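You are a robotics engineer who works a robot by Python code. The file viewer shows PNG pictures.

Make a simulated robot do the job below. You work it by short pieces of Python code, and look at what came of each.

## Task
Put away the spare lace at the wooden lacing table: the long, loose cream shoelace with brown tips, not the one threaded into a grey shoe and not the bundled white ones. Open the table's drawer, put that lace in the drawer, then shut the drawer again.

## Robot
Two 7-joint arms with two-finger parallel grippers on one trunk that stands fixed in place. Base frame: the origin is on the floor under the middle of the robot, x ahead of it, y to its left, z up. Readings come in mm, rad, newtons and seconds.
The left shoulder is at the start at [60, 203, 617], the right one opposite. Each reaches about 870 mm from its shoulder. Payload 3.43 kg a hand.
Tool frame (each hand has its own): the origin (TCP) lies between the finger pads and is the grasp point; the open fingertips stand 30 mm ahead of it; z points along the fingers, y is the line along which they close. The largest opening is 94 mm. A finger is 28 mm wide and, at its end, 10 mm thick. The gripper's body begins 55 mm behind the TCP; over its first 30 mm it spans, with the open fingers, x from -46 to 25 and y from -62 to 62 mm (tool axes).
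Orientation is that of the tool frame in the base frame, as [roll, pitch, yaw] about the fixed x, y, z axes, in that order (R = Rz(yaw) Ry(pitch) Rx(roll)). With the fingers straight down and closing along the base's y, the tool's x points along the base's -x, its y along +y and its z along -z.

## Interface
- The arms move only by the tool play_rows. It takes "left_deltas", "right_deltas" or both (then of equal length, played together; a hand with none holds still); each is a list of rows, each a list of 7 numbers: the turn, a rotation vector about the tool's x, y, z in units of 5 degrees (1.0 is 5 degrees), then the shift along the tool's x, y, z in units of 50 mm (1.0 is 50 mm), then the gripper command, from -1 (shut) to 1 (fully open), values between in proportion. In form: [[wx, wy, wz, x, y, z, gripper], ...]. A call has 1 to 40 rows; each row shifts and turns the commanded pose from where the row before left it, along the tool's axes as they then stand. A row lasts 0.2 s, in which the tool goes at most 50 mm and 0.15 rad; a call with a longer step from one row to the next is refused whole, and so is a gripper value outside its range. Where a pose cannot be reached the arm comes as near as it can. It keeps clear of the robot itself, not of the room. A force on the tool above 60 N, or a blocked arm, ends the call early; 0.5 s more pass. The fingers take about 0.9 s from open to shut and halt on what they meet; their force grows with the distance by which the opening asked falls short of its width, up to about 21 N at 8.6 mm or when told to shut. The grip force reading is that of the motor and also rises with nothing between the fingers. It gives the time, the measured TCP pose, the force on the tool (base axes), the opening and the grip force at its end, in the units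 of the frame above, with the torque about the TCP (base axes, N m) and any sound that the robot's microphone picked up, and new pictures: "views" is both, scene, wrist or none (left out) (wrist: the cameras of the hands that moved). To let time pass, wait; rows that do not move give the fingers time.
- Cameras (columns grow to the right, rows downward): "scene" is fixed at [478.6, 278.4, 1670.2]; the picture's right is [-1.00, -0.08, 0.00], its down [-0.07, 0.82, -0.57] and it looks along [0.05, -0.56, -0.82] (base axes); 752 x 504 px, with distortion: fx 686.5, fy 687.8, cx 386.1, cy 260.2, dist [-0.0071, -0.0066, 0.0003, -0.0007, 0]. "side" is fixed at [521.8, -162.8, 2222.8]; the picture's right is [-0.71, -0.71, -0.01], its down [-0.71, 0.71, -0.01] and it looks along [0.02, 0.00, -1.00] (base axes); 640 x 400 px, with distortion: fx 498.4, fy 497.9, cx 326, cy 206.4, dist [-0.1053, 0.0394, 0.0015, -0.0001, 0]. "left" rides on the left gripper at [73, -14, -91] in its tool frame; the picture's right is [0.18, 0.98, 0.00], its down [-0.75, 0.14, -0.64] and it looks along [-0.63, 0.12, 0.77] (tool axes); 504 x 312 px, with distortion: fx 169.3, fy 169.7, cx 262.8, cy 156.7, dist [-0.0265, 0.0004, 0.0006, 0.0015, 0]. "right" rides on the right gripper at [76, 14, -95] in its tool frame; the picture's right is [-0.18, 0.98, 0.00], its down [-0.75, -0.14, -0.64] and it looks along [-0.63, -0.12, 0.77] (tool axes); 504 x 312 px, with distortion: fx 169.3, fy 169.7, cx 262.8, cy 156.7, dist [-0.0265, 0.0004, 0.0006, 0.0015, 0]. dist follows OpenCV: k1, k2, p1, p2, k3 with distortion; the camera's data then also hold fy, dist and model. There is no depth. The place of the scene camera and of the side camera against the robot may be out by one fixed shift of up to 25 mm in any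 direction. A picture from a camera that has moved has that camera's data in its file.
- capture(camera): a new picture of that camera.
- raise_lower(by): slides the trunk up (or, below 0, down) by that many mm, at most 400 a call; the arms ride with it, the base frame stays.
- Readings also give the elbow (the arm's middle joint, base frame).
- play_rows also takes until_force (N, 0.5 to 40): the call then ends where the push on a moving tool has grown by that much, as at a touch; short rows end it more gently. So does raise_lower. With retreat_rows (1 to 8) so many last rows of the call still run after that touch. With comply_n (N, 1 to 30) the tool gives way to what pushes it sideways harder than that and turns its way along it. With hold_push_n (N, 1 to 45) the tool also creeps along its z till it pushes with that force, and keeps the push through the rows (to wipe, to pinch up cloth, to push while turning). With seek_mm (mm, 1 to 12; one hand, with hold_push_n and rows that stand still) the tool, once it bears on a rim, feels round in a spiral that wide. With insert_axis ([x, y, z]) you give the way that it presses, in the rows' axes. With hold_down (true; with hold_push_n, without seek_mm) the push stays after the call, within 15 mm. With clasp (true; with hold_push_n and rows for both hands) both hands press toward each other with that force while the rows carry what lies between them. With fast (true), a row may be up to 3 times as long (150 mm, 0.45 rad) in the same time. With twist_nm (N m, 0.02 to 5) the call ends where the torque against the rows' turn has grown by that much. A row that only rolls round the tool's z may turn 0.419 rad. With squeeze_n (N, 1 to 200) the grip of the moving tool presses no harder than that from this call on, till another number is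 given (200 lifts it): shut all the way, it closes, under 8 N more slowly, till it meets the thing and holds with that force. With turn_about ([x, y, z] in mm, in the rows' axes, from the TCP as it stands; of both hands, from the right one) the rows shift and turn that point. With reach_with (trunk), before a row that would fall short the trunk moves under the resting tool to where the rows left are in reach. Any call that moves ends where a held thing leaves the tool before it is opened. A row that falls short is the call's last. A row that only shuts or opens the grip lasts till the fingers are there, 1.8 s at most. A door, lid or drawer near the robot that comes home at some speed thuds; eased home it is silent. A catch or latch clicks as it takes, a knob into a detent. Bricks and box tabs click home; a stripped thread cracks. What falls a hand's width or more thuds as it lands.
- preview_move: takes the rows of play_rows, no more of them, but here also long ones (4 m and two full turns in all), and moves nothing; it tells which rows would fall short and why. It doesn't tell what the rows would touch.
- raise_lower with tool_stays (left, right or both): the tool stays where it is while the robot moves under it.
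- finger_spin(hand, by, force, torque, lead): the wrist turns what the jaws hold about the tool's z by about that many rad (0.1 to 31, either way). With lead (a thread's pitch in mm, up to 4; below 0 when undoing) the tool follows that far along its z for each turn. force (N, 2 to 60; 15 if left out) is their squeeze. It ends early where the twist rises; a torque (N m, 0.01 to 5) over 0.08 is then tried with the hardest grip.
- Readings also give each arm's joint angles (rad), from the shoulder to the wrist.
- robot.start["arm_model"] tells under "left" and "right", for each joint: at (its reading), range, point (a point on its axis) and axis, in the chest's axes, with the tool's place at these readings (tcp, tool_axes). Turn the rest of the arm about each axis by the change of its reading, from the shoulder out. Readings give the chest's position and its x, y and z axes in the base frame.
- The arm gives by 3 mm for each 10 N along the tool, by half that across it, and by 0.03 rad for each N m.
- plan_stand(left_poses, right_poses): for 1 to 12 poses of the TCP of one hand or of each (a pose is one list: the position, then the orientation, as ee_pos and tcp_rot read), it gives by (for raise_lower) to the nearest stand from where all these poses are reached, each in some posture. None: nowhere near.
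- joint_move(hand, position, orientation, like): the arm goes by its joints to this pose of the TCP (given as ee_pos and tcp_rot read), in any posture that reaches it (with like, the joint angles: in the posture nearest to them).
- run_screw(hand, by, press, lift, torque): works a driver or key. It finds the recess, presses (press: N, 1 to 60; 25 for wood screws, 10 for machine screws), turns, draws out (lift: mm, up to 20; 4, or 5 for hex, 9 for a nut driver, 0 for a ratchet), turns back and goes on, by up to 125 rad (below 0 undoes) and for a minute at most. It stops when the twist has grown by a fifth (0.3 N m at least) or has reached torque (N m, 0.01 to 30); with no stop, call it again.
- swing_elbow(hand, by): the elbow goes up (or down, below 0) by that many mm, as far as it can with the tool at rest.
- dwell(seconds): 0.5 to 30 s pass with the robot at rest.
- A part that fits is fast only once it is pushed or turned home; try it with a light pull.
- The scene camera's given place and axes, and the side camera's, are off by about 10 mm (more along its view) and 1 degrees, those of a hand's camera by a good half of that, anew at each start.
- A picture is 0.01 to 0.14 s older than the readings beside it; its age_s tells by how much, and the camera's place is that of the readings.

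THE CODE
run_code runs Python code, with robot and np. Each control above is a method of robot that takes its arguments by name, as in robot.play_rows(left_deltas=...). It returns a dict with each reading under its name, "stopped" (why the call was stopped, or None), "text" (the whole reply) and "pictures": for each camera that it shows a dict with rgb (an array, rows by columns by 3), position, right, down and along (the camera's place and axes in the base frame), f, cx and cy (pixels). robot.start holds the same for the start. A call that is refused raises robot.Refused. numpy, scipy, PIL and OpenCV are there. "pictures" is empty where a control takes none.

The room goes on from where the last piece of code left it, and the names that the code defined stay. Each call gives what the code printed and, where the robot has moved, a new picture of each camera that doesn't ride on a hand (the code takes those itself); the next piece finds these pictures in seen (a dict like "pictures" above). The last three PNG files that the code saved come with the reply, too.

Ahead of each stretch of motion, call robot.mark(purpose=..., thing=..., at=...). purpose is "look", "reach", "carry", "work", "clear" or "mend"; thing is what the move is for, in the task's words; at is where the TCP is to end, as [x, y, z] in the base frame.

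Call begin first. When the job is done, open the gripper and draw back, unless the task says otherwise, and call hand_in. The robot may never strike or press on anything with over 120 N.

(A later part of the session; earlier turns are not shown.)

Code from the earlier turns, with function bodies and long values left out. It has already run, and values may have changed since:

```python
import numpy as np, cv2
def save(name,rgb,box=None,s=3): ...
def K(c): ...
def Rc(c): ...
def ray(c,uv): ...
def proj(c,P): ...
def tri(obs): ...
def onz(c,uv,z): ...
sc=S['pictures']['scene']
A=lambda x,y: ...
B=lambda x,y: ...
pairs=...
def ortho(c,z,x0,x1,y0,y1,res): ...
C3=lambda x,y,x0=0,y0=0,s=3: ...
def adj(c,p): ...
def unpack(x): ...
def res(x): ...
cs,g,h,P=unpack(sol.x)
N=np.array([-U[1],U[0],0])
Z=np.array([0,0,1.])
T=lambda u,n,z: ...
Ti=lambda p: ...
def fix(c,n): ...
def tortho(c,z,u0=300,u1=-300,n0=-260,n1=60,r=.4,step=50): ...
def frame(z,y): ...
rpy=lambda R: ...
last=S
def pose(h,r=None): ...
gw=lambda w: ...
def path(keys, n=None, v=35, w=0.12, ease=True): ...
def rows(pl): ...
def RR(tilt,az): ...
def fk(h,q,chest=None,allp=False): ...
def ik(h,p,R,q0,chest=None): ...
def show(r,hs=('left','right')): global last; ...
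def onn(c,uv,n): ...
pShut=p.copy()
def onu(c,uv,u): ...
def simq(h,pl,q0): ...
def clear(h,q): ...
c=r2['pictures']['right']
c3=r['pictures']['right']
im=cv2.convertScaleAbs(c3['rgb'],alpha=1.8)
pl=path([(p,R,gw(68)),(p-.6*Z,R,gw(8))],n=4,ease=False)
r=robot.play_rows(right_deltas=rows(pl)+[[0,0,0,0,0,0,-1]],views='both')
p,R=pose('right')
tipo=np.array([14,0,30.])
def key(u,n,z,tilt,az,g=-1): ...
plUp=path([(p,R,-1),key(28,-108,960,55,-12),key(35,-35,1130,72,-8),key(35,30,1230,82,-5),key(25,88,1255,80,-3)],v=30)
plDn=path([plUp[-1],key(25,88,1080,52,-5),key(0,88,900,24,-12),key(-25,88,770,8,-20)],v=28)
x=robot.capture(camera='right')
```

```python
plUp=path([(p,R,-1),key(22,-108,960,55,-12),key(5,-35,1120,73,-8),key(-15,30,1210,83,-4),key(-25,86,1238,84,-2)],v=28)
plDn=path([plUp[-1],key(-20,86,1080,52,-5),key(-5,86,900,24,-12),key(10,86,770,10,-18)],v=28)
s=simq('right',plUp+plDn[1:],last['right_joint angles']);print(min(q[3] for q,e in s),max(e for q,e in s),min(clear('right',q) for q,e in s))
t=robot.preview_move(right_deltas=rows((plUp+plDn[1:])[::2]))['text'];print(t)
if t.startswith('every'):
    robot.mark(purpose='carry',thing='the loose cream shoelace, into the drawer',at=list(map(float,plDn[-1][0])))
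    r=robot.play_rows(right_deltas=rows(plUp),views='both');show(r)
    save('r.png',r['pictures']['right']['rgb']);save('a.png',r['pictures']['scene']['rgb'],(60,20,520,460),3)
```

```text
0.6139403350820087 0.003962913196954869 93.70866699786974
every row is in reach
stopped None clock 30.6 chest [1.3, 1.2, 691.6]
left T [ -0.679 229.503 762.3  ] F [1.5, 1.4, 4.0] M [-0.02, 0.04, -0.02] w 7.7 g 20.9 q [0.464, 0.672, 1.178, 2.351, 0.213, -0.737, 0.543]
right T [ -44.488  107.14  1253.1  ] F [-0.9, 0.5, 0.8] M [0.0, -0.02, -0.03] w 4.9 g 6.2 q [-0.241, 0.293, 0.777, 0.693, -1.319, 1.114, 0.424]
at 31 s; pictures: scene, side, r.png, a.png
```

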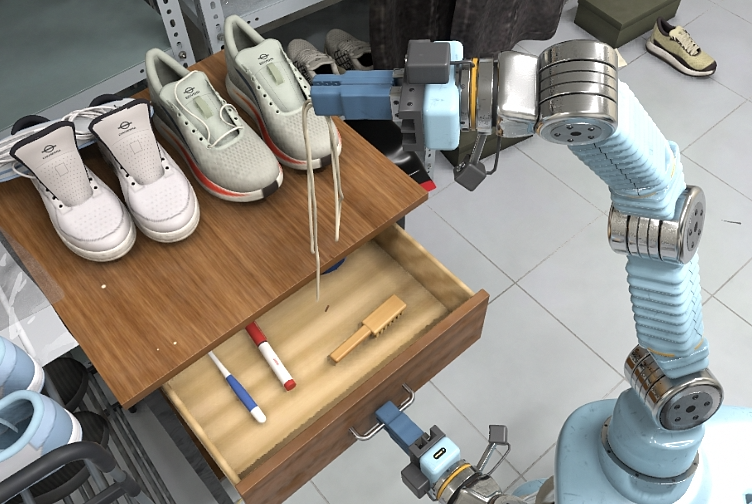

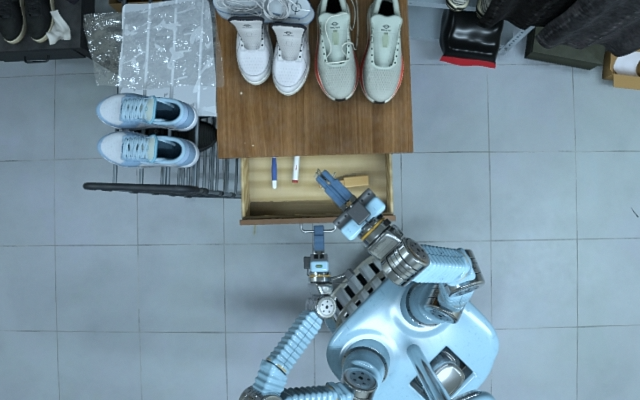

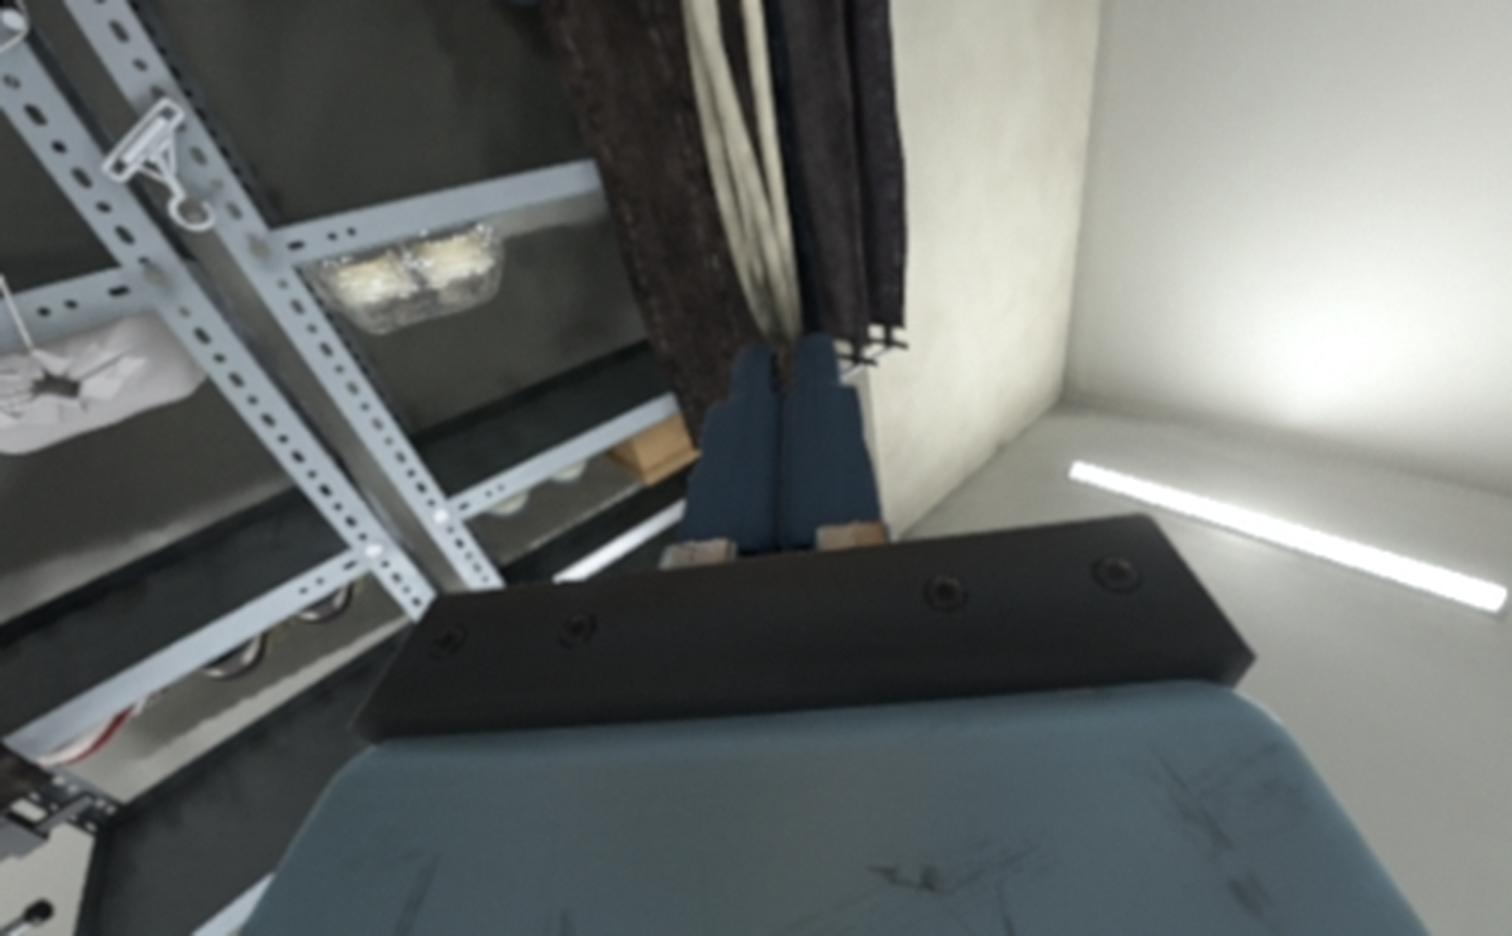

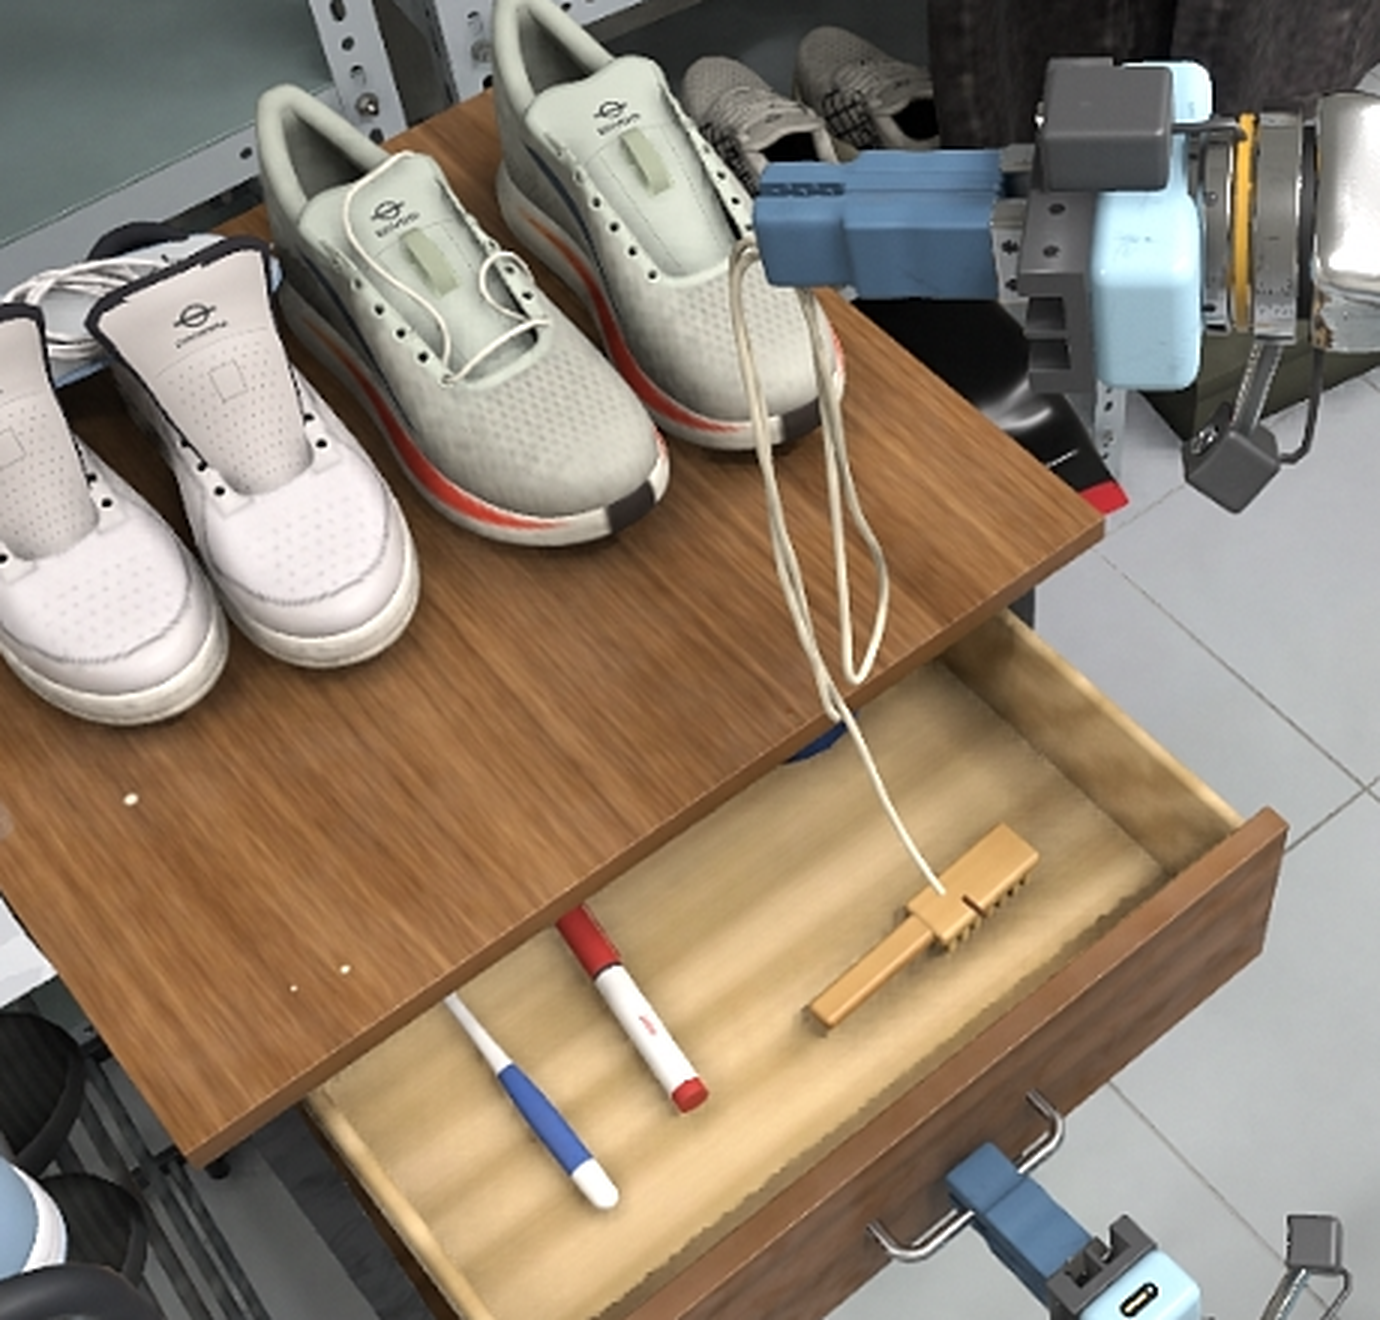

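```python
p,R=pose('right')
plDn=path([(p,R,-1),key(-25,88,1080,52,-5),key(-10,88,900,25,-12),key(10,86,775,12,-18)],v=28)
pe,Re,_=plDn[-1]
for q in[(-46,-62,-55),(25,-62,-55),(25,62,-55),(76,14,-80),(-14,-40,10),(14,40,10)]: print(q,Ti(pe+Re@q))
r=robot.play_rows(right_deltas=rows(plDn),views='both');show(r)
save('r.png',r['pictures']['right']['rgb']);save('a.png',r['pictures']['scene']['rgb'],(100,150,520,504),3)
```

```text
(-46, -62, -55) [-27.311  21.702 870.617]
(25, -62, -55) [-58.177  83.915 855.856]
(25, 62, -55) [ 52.904 139.025 855.856]
(76, 14, -80) [-14.576 167.036 869.706]
(-14, -40, 10) [-15.508  47.413 800.384]
(14, 40, 10) [ 43.984 107.502 794.563]
stopped None clock 38.2 chest [1.4, -0.0, 691.9]
left T [ -0.677 229.644 762.3  ] F [1.5, 0.8, 3.6] M [0.01, -0.01, 0.04] w 7.7 g 20.7 q [0.464, 0.672, 1.18, 2.353, 0.213, -0.738, 0.543]
right T [ 12.75   76.828 807.5  ] F [-0.1, 0.5, -0.7] M [-0.01, -0.02, 0.01] w 4.9 g 6.3 q [0.084, 0.599, 0.679, 1.154, -0.822, 1.536, 0.822]
at 39 s; pictures: scene, side, r.png, a.png
```

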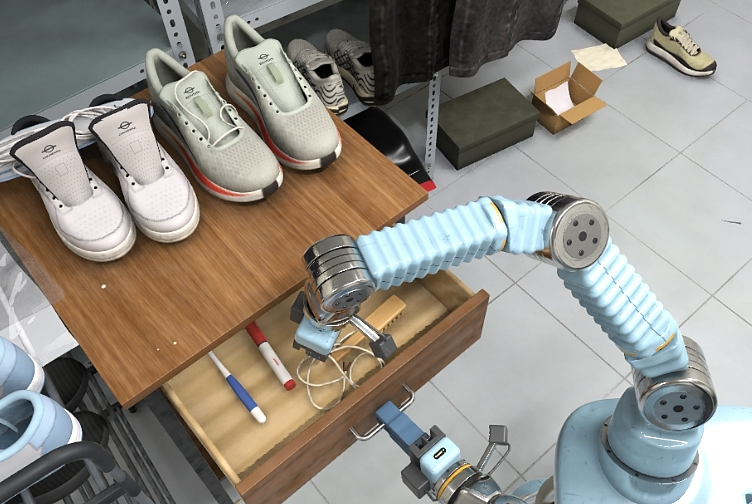

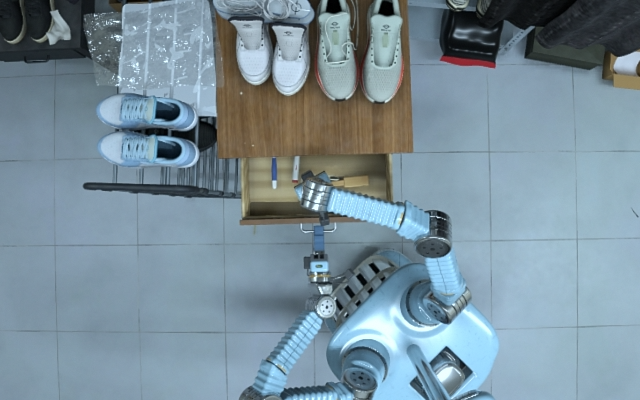

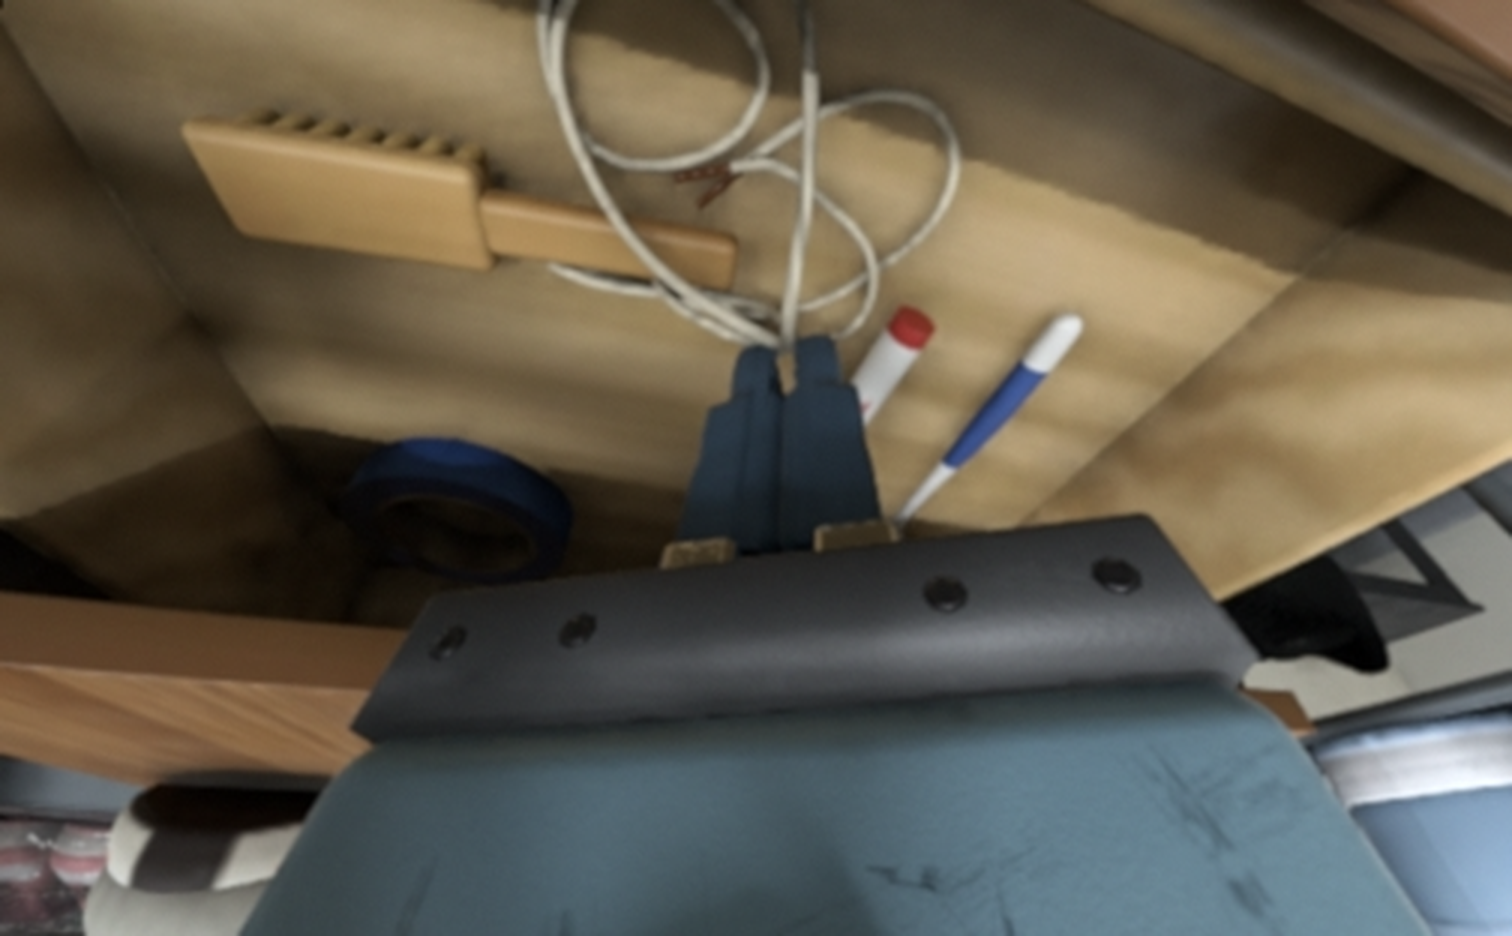

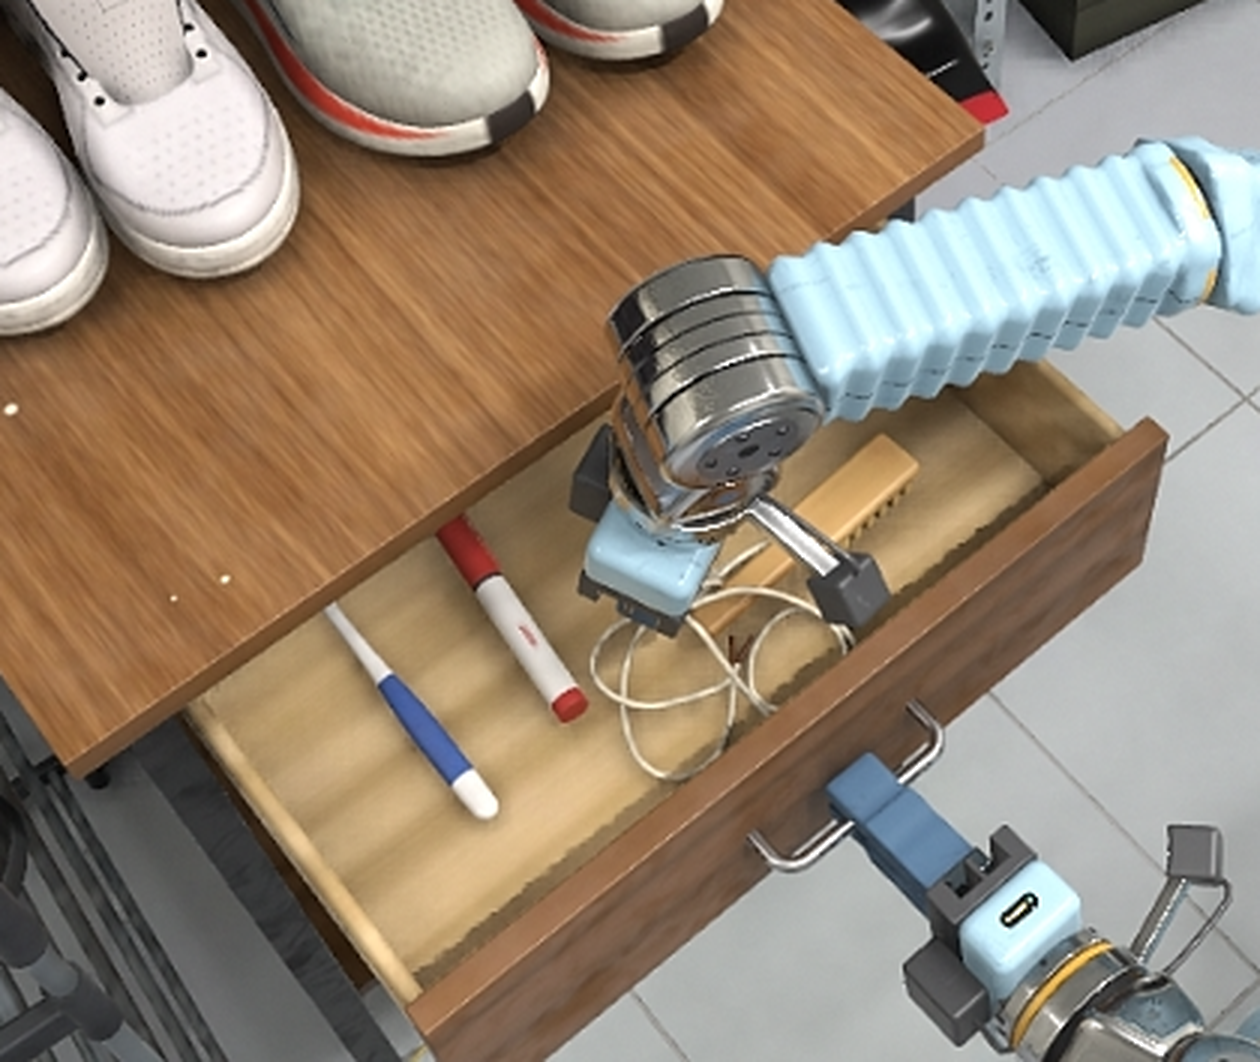

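```python
p,R=pose('right')
pl=path([(p,R,gw(42)),key(2,90,880,12,-18,gw(50)),key(-130,150,960,10,-18,gw(70))],v=35)
robot.mark(purpose='clear',thing='the loose cream shoelace',at=list(map(float,pl[-1][0])))
rw=[[0,0,0,0,0,0,gw(42)]]+rows(pl)
print(robot.preview_move(right_deltas=rw)['text'])
r=robot.play_rows(right_deltas=rw,views='both');show(r)
save('r.png',r['pictures']['right']['rgb']);save('a.png',r['pictures']['scene']['rgb'],(100,150,520,504),3)
save('b.png',robot.capture(camera='side')['pictures']['side']['rgb'],(230,140,410,250),8)
```

```text
every row is in reach
stopped None clock 41.9 chest [1.2, -0.0, 691.4]
left T [ -0.677 229.644 762.3  ] F [1.4, 1.2, 3.7] M [-0.02, 0.05, -0.03] w 7.7 g 20.8 q [0.466, 0.672, 1.18, 2.351, 0.211, -0.733, 0.543]
right T [-125.275  143.928  992.7  ] F [1.2, -0.9, 0.4] M [0.02, -0.01, 0.02] w 68.7 g 0.0 q [-0.087, 0.269, 0.518, 0.948, -0.616, 1.976, 0.639]
at 42 s; pictures: scene, side, r.png, a.png, b.png
```

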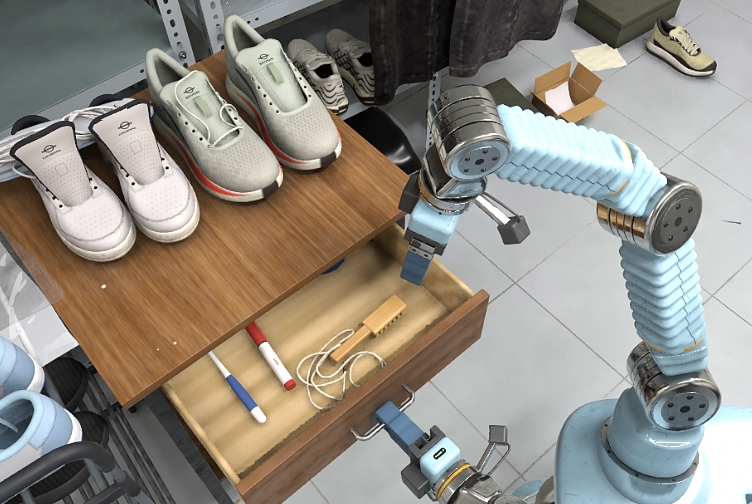

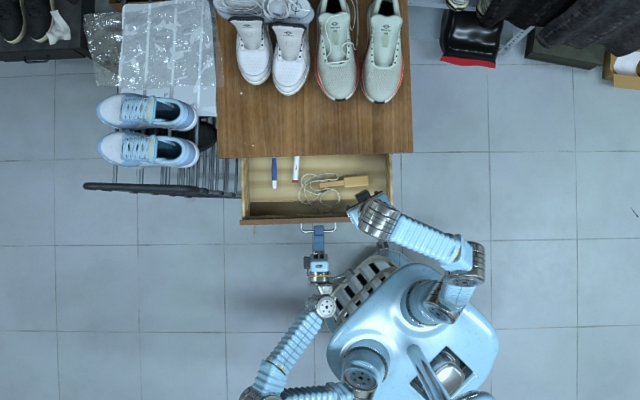

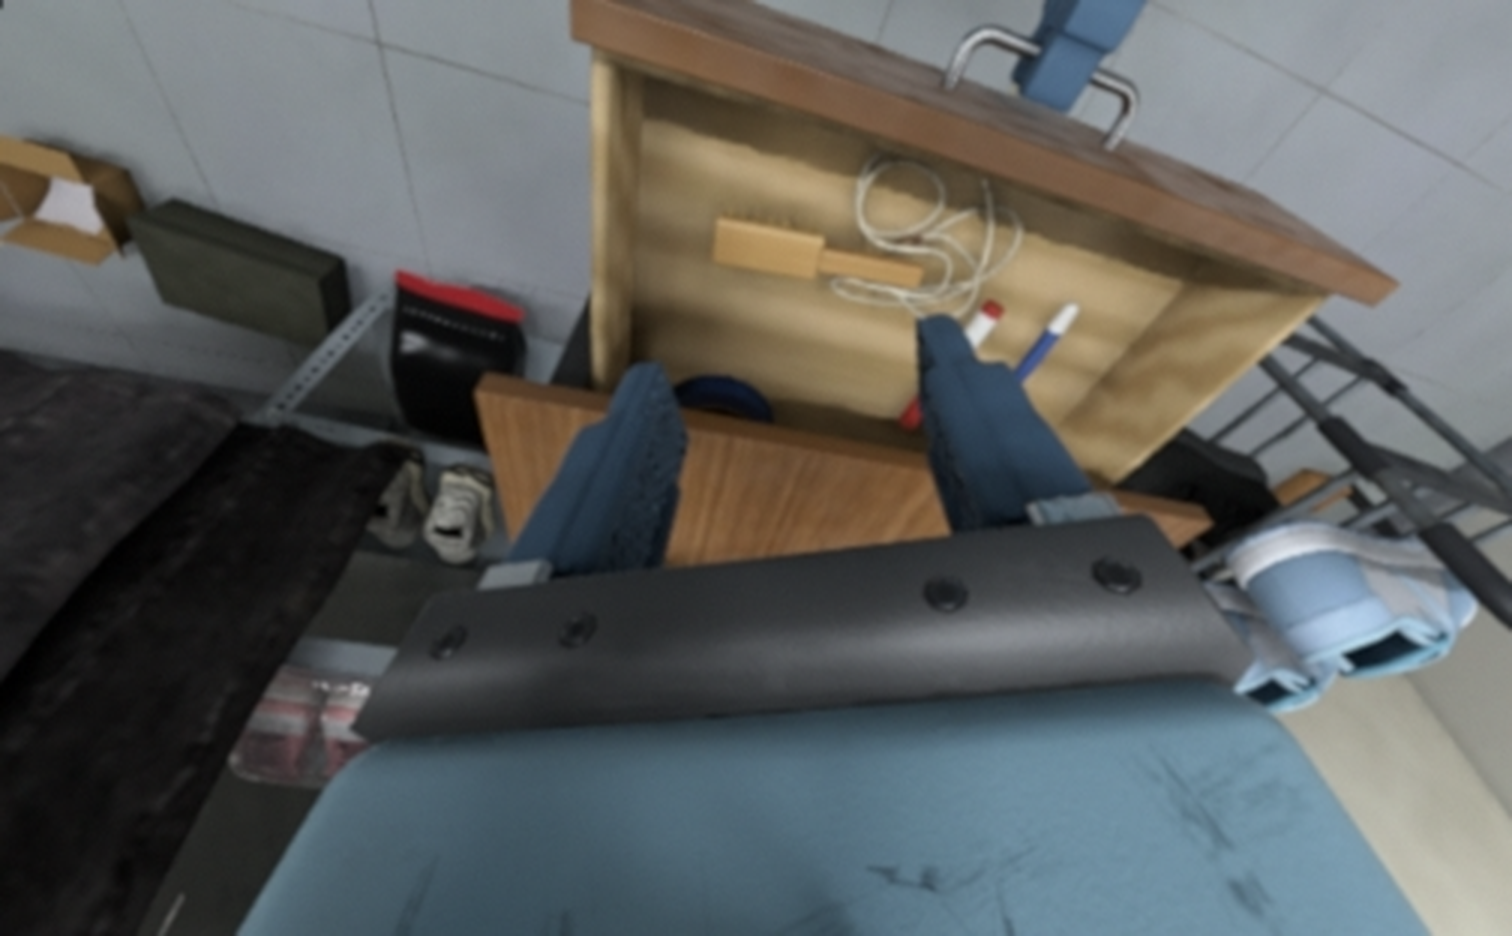

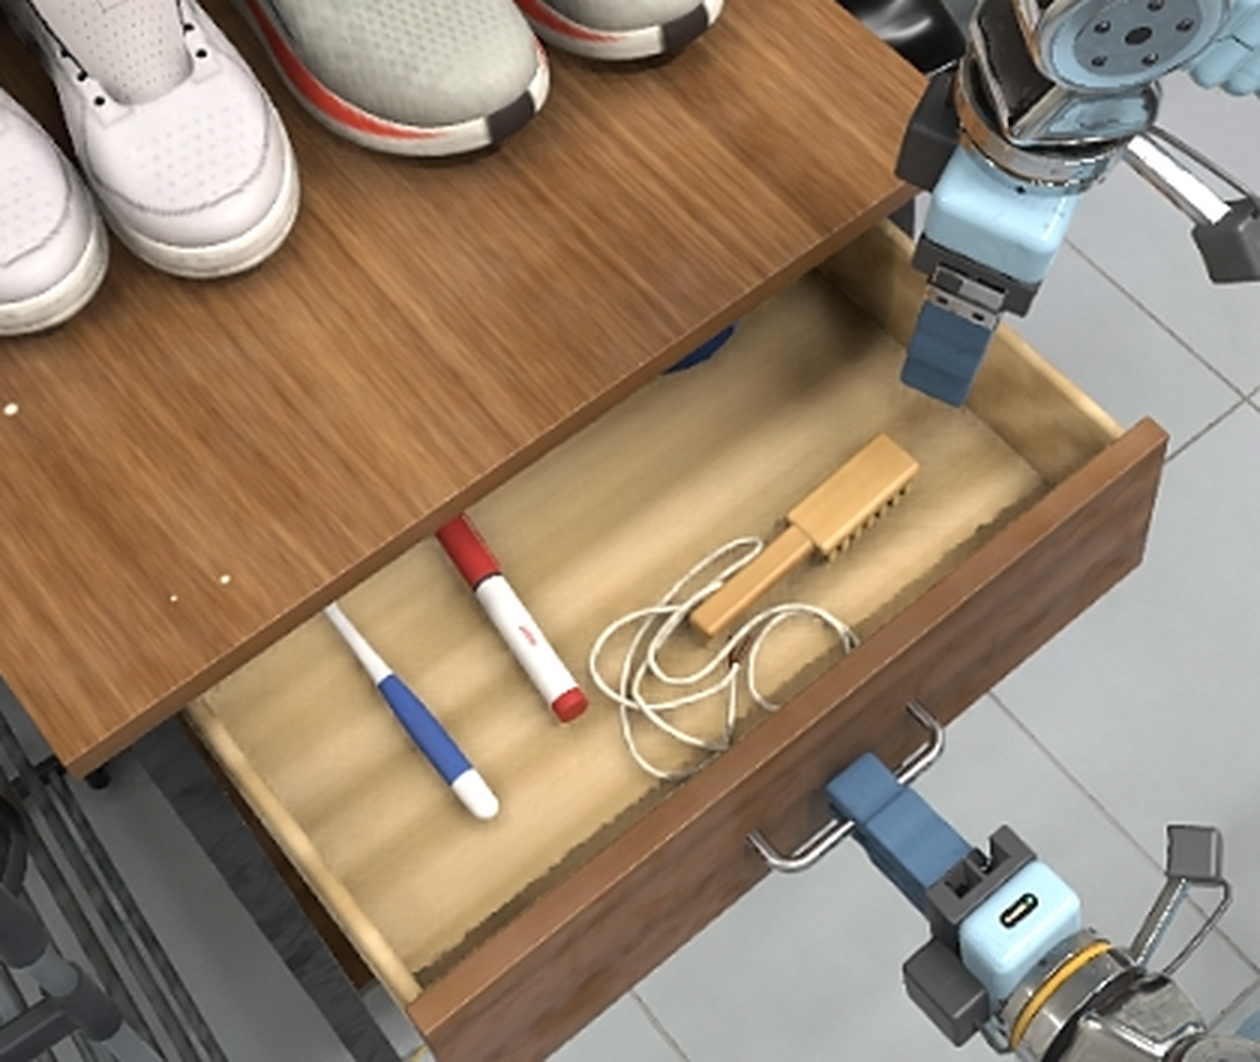

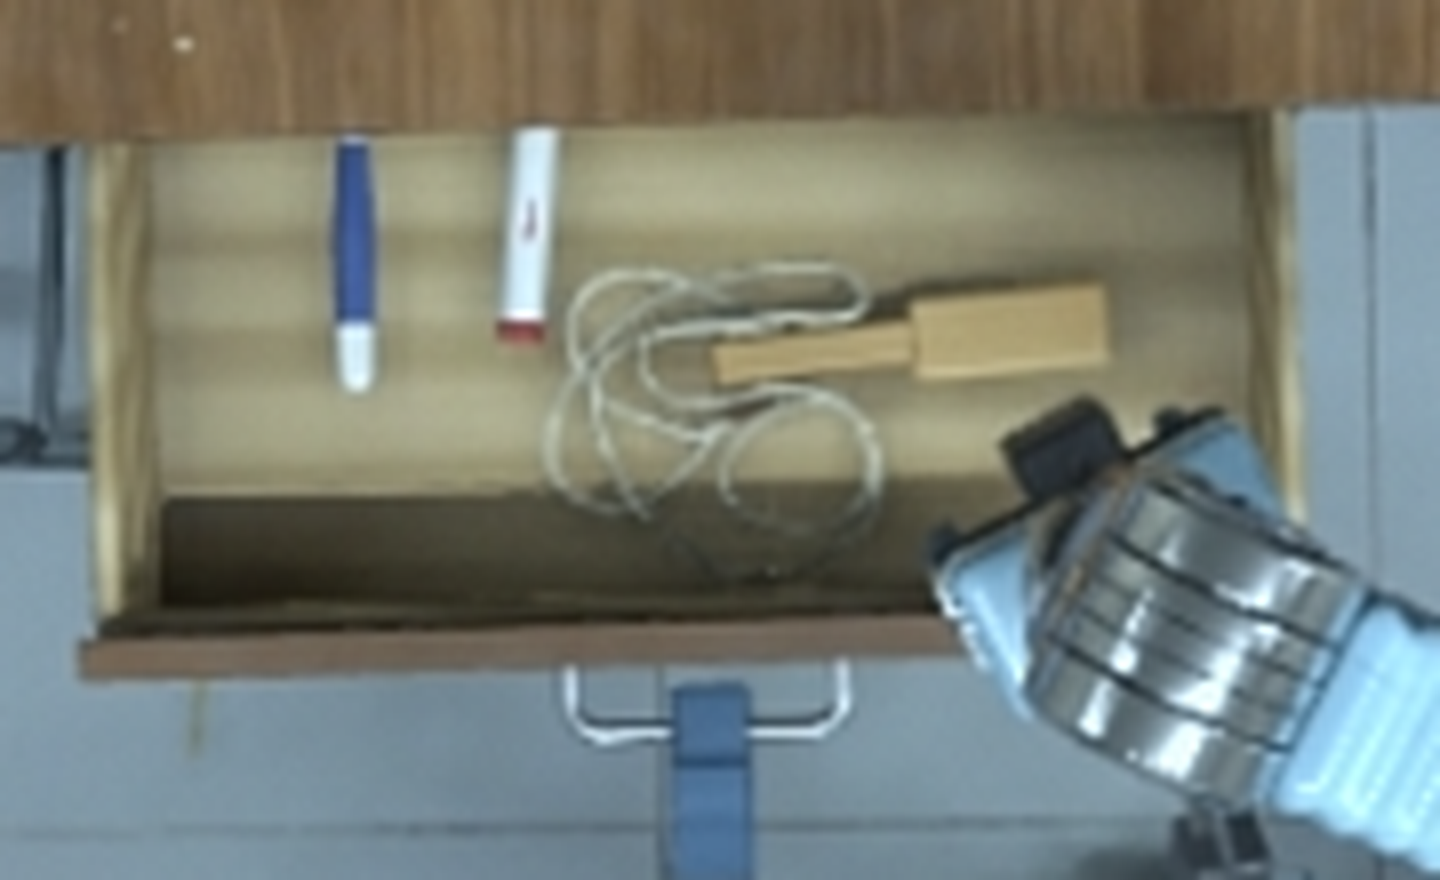

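```python
p,R=pose('left');goal=pShut-2*N
robot.mark(purpose='work',thing="the table's drawer (push shut)",at=list(map(float,pShut)))
wt=np.array([6,13,18,20,20,20,20,20,20,19,16,12,8,5,3,2.]);s=np.cumsum(wt)/wt.sum()
pl=[(p,R,-1)]+[(p+(goal-p)*t,R,-1) for t in s]
r=robot.play_rows(left_deltas=rows(pl),comply_n=8,views='both');show(r,['left']);print(Ti(pShut),np.array(r['left_contact_force'])@N,[l for l in r['text'].splitlines() if 'sound' in l or 'hear' in l])
save('l.png',r['pictures']['left']['rgb']);save('a.png',r['pictures']['scene']['rgb'],(220,250,400,400),6)
```

```text
stopped None clock 45.4 chest [1.1, -0.0, 691.4]
left T [ -0.409  10.214 762.4  ] F [-4.5, 8.8, 2.1] M [-0.05, 0.03, -0.07] w 7.8 g 21.4 q [-0.094, 1.047, 0.834, 1.517, 0.34, -0.478, 0.311]
[ -1.123   9.514 761.9  ] 9.371450604553505 ['heard: thud']
at 45 s; pictures: scene, side, l.png, a.png
```

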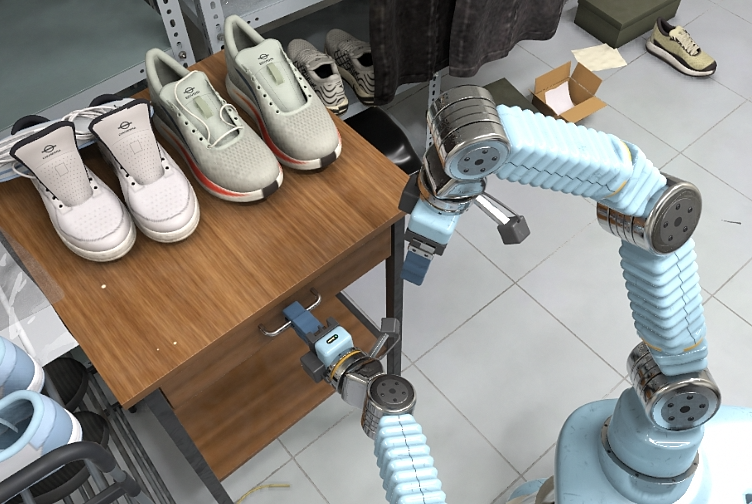

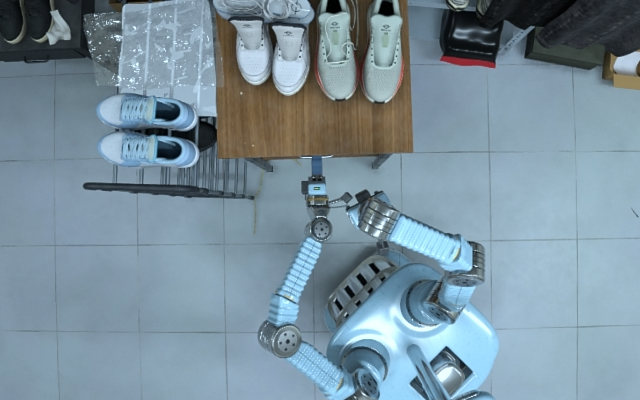

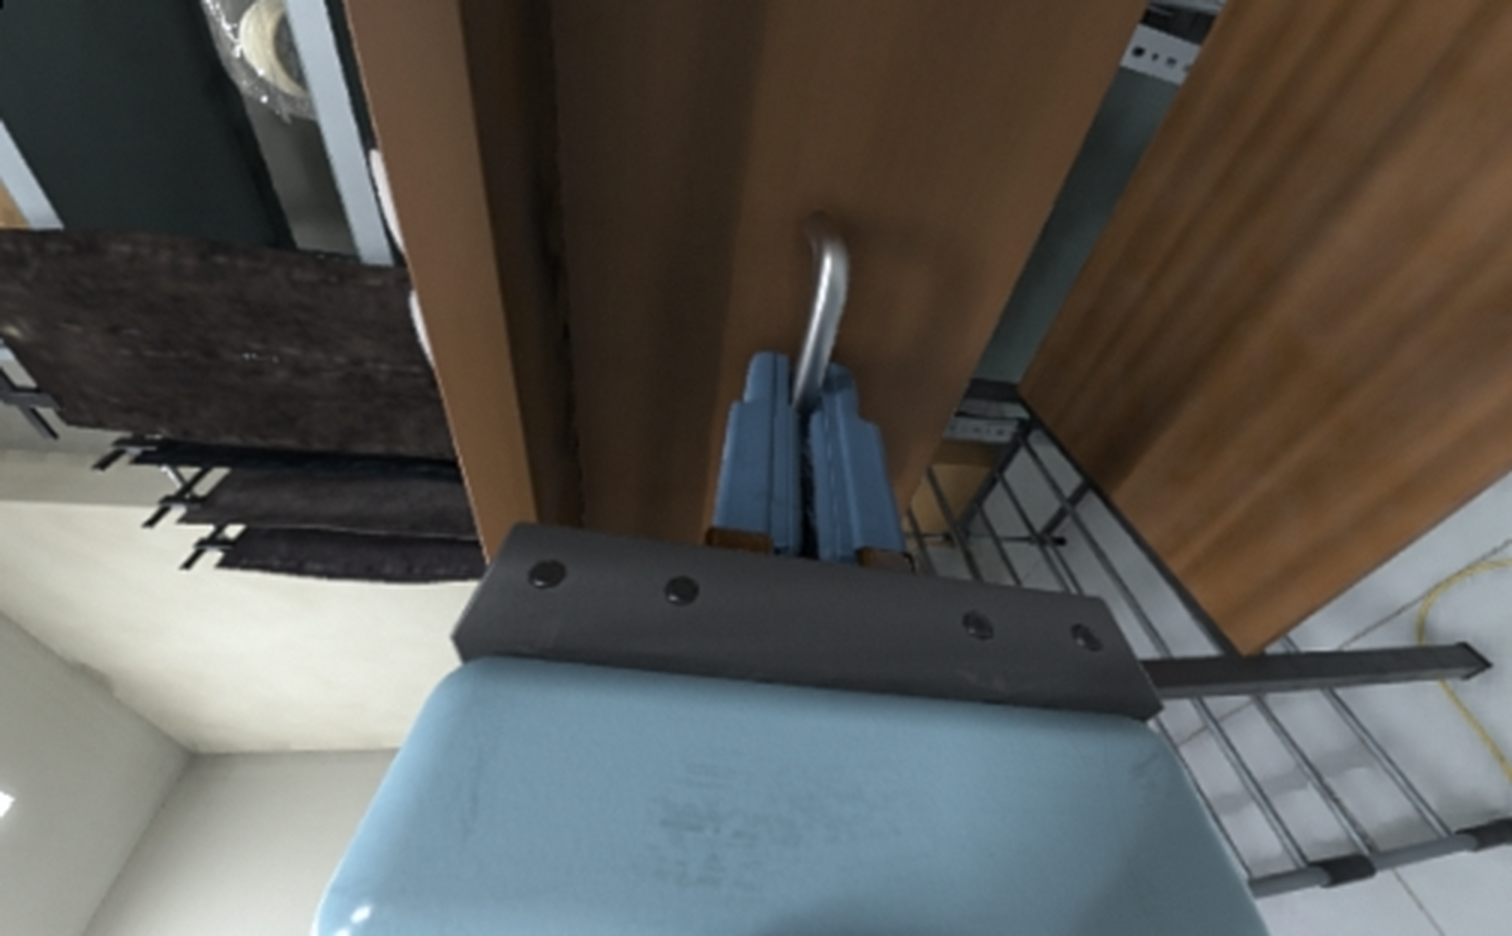

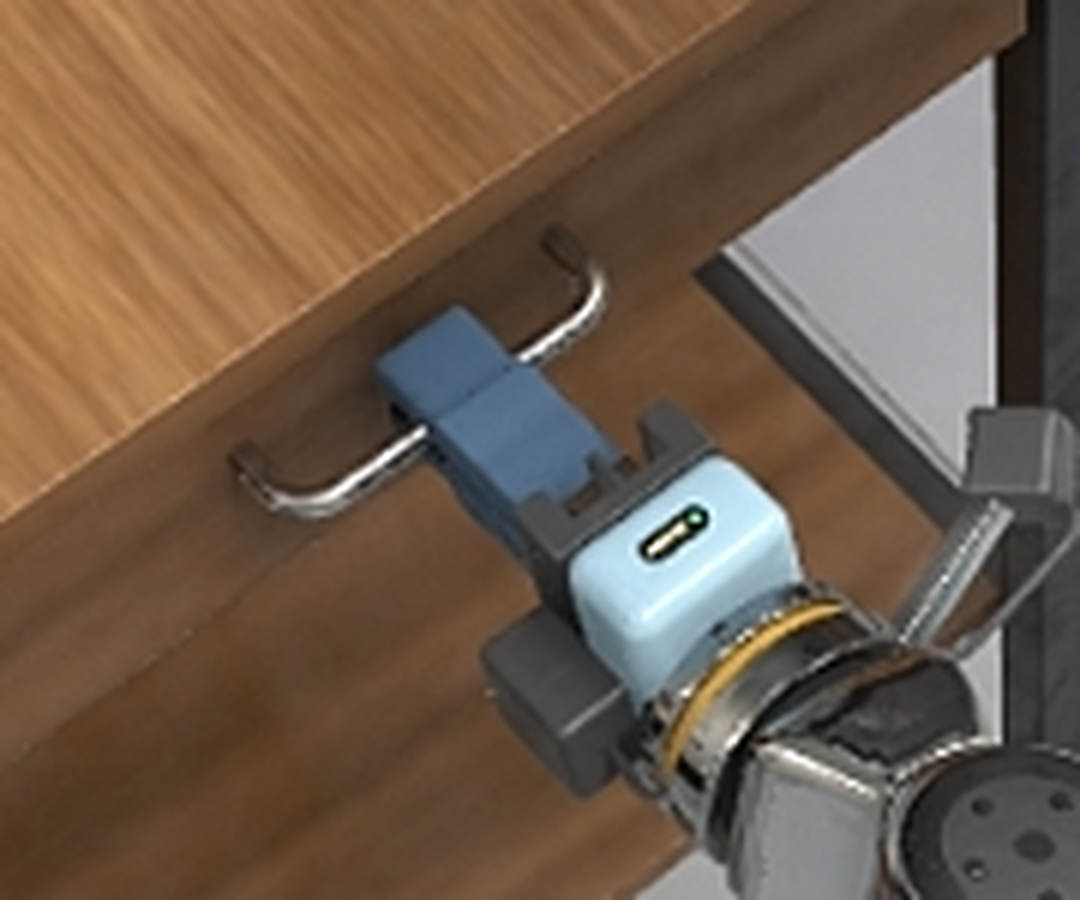

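```python
p,R=pose('left')
pl=path([(p,R,gw(38)),(p+55*N+5*Z,R,gw(45)),(p+160*N+20*Z,R,1)],v=35)
robot.mark(purpose='clear',thing="the table's drawer handle",at=list(map(float,pl[-1][0])))
r=robot.play_rows(left_deltas=[[0,0,0,0,0,0,gw(38)]]+rows(pl),views='both');show(r)
a=r['pictures']['scene']['rgb']
save('a.png',np.hstack([sc['rgb'][0:450,0:440],a[0:450,0:440]]),None,2)
save('b.png',np.hstack([sc['rgb'][270:350,240:340],a[270:350,240:340]]),None,7)
save('l.png',r['pictures']['left']['rgb'])
```

```text
stopped None clock 48.5 chest [1.2, -0.2, 691.4]
left T [ -1.833 167.923 780.1  ] F [0.1, 0.1, 0.0] M [0.0, 0.01, 0.0] w 94.1 g 0.0 q [0.255, 0.709, 1.044, 2.129, 0.288, -0.654, 0.496]
right T [-125.7    143.791  992.5  ] F [0.2, 0.1, 0.2] M [0.06, 0.05, -0.01] w 68.7 g 0.2 q [-0.086, 0.269, 0.518, 0.949, -0.616, 1.977, 0.639]
at 48 s; pictures: scene, side, a.png, b.png, l.png
```

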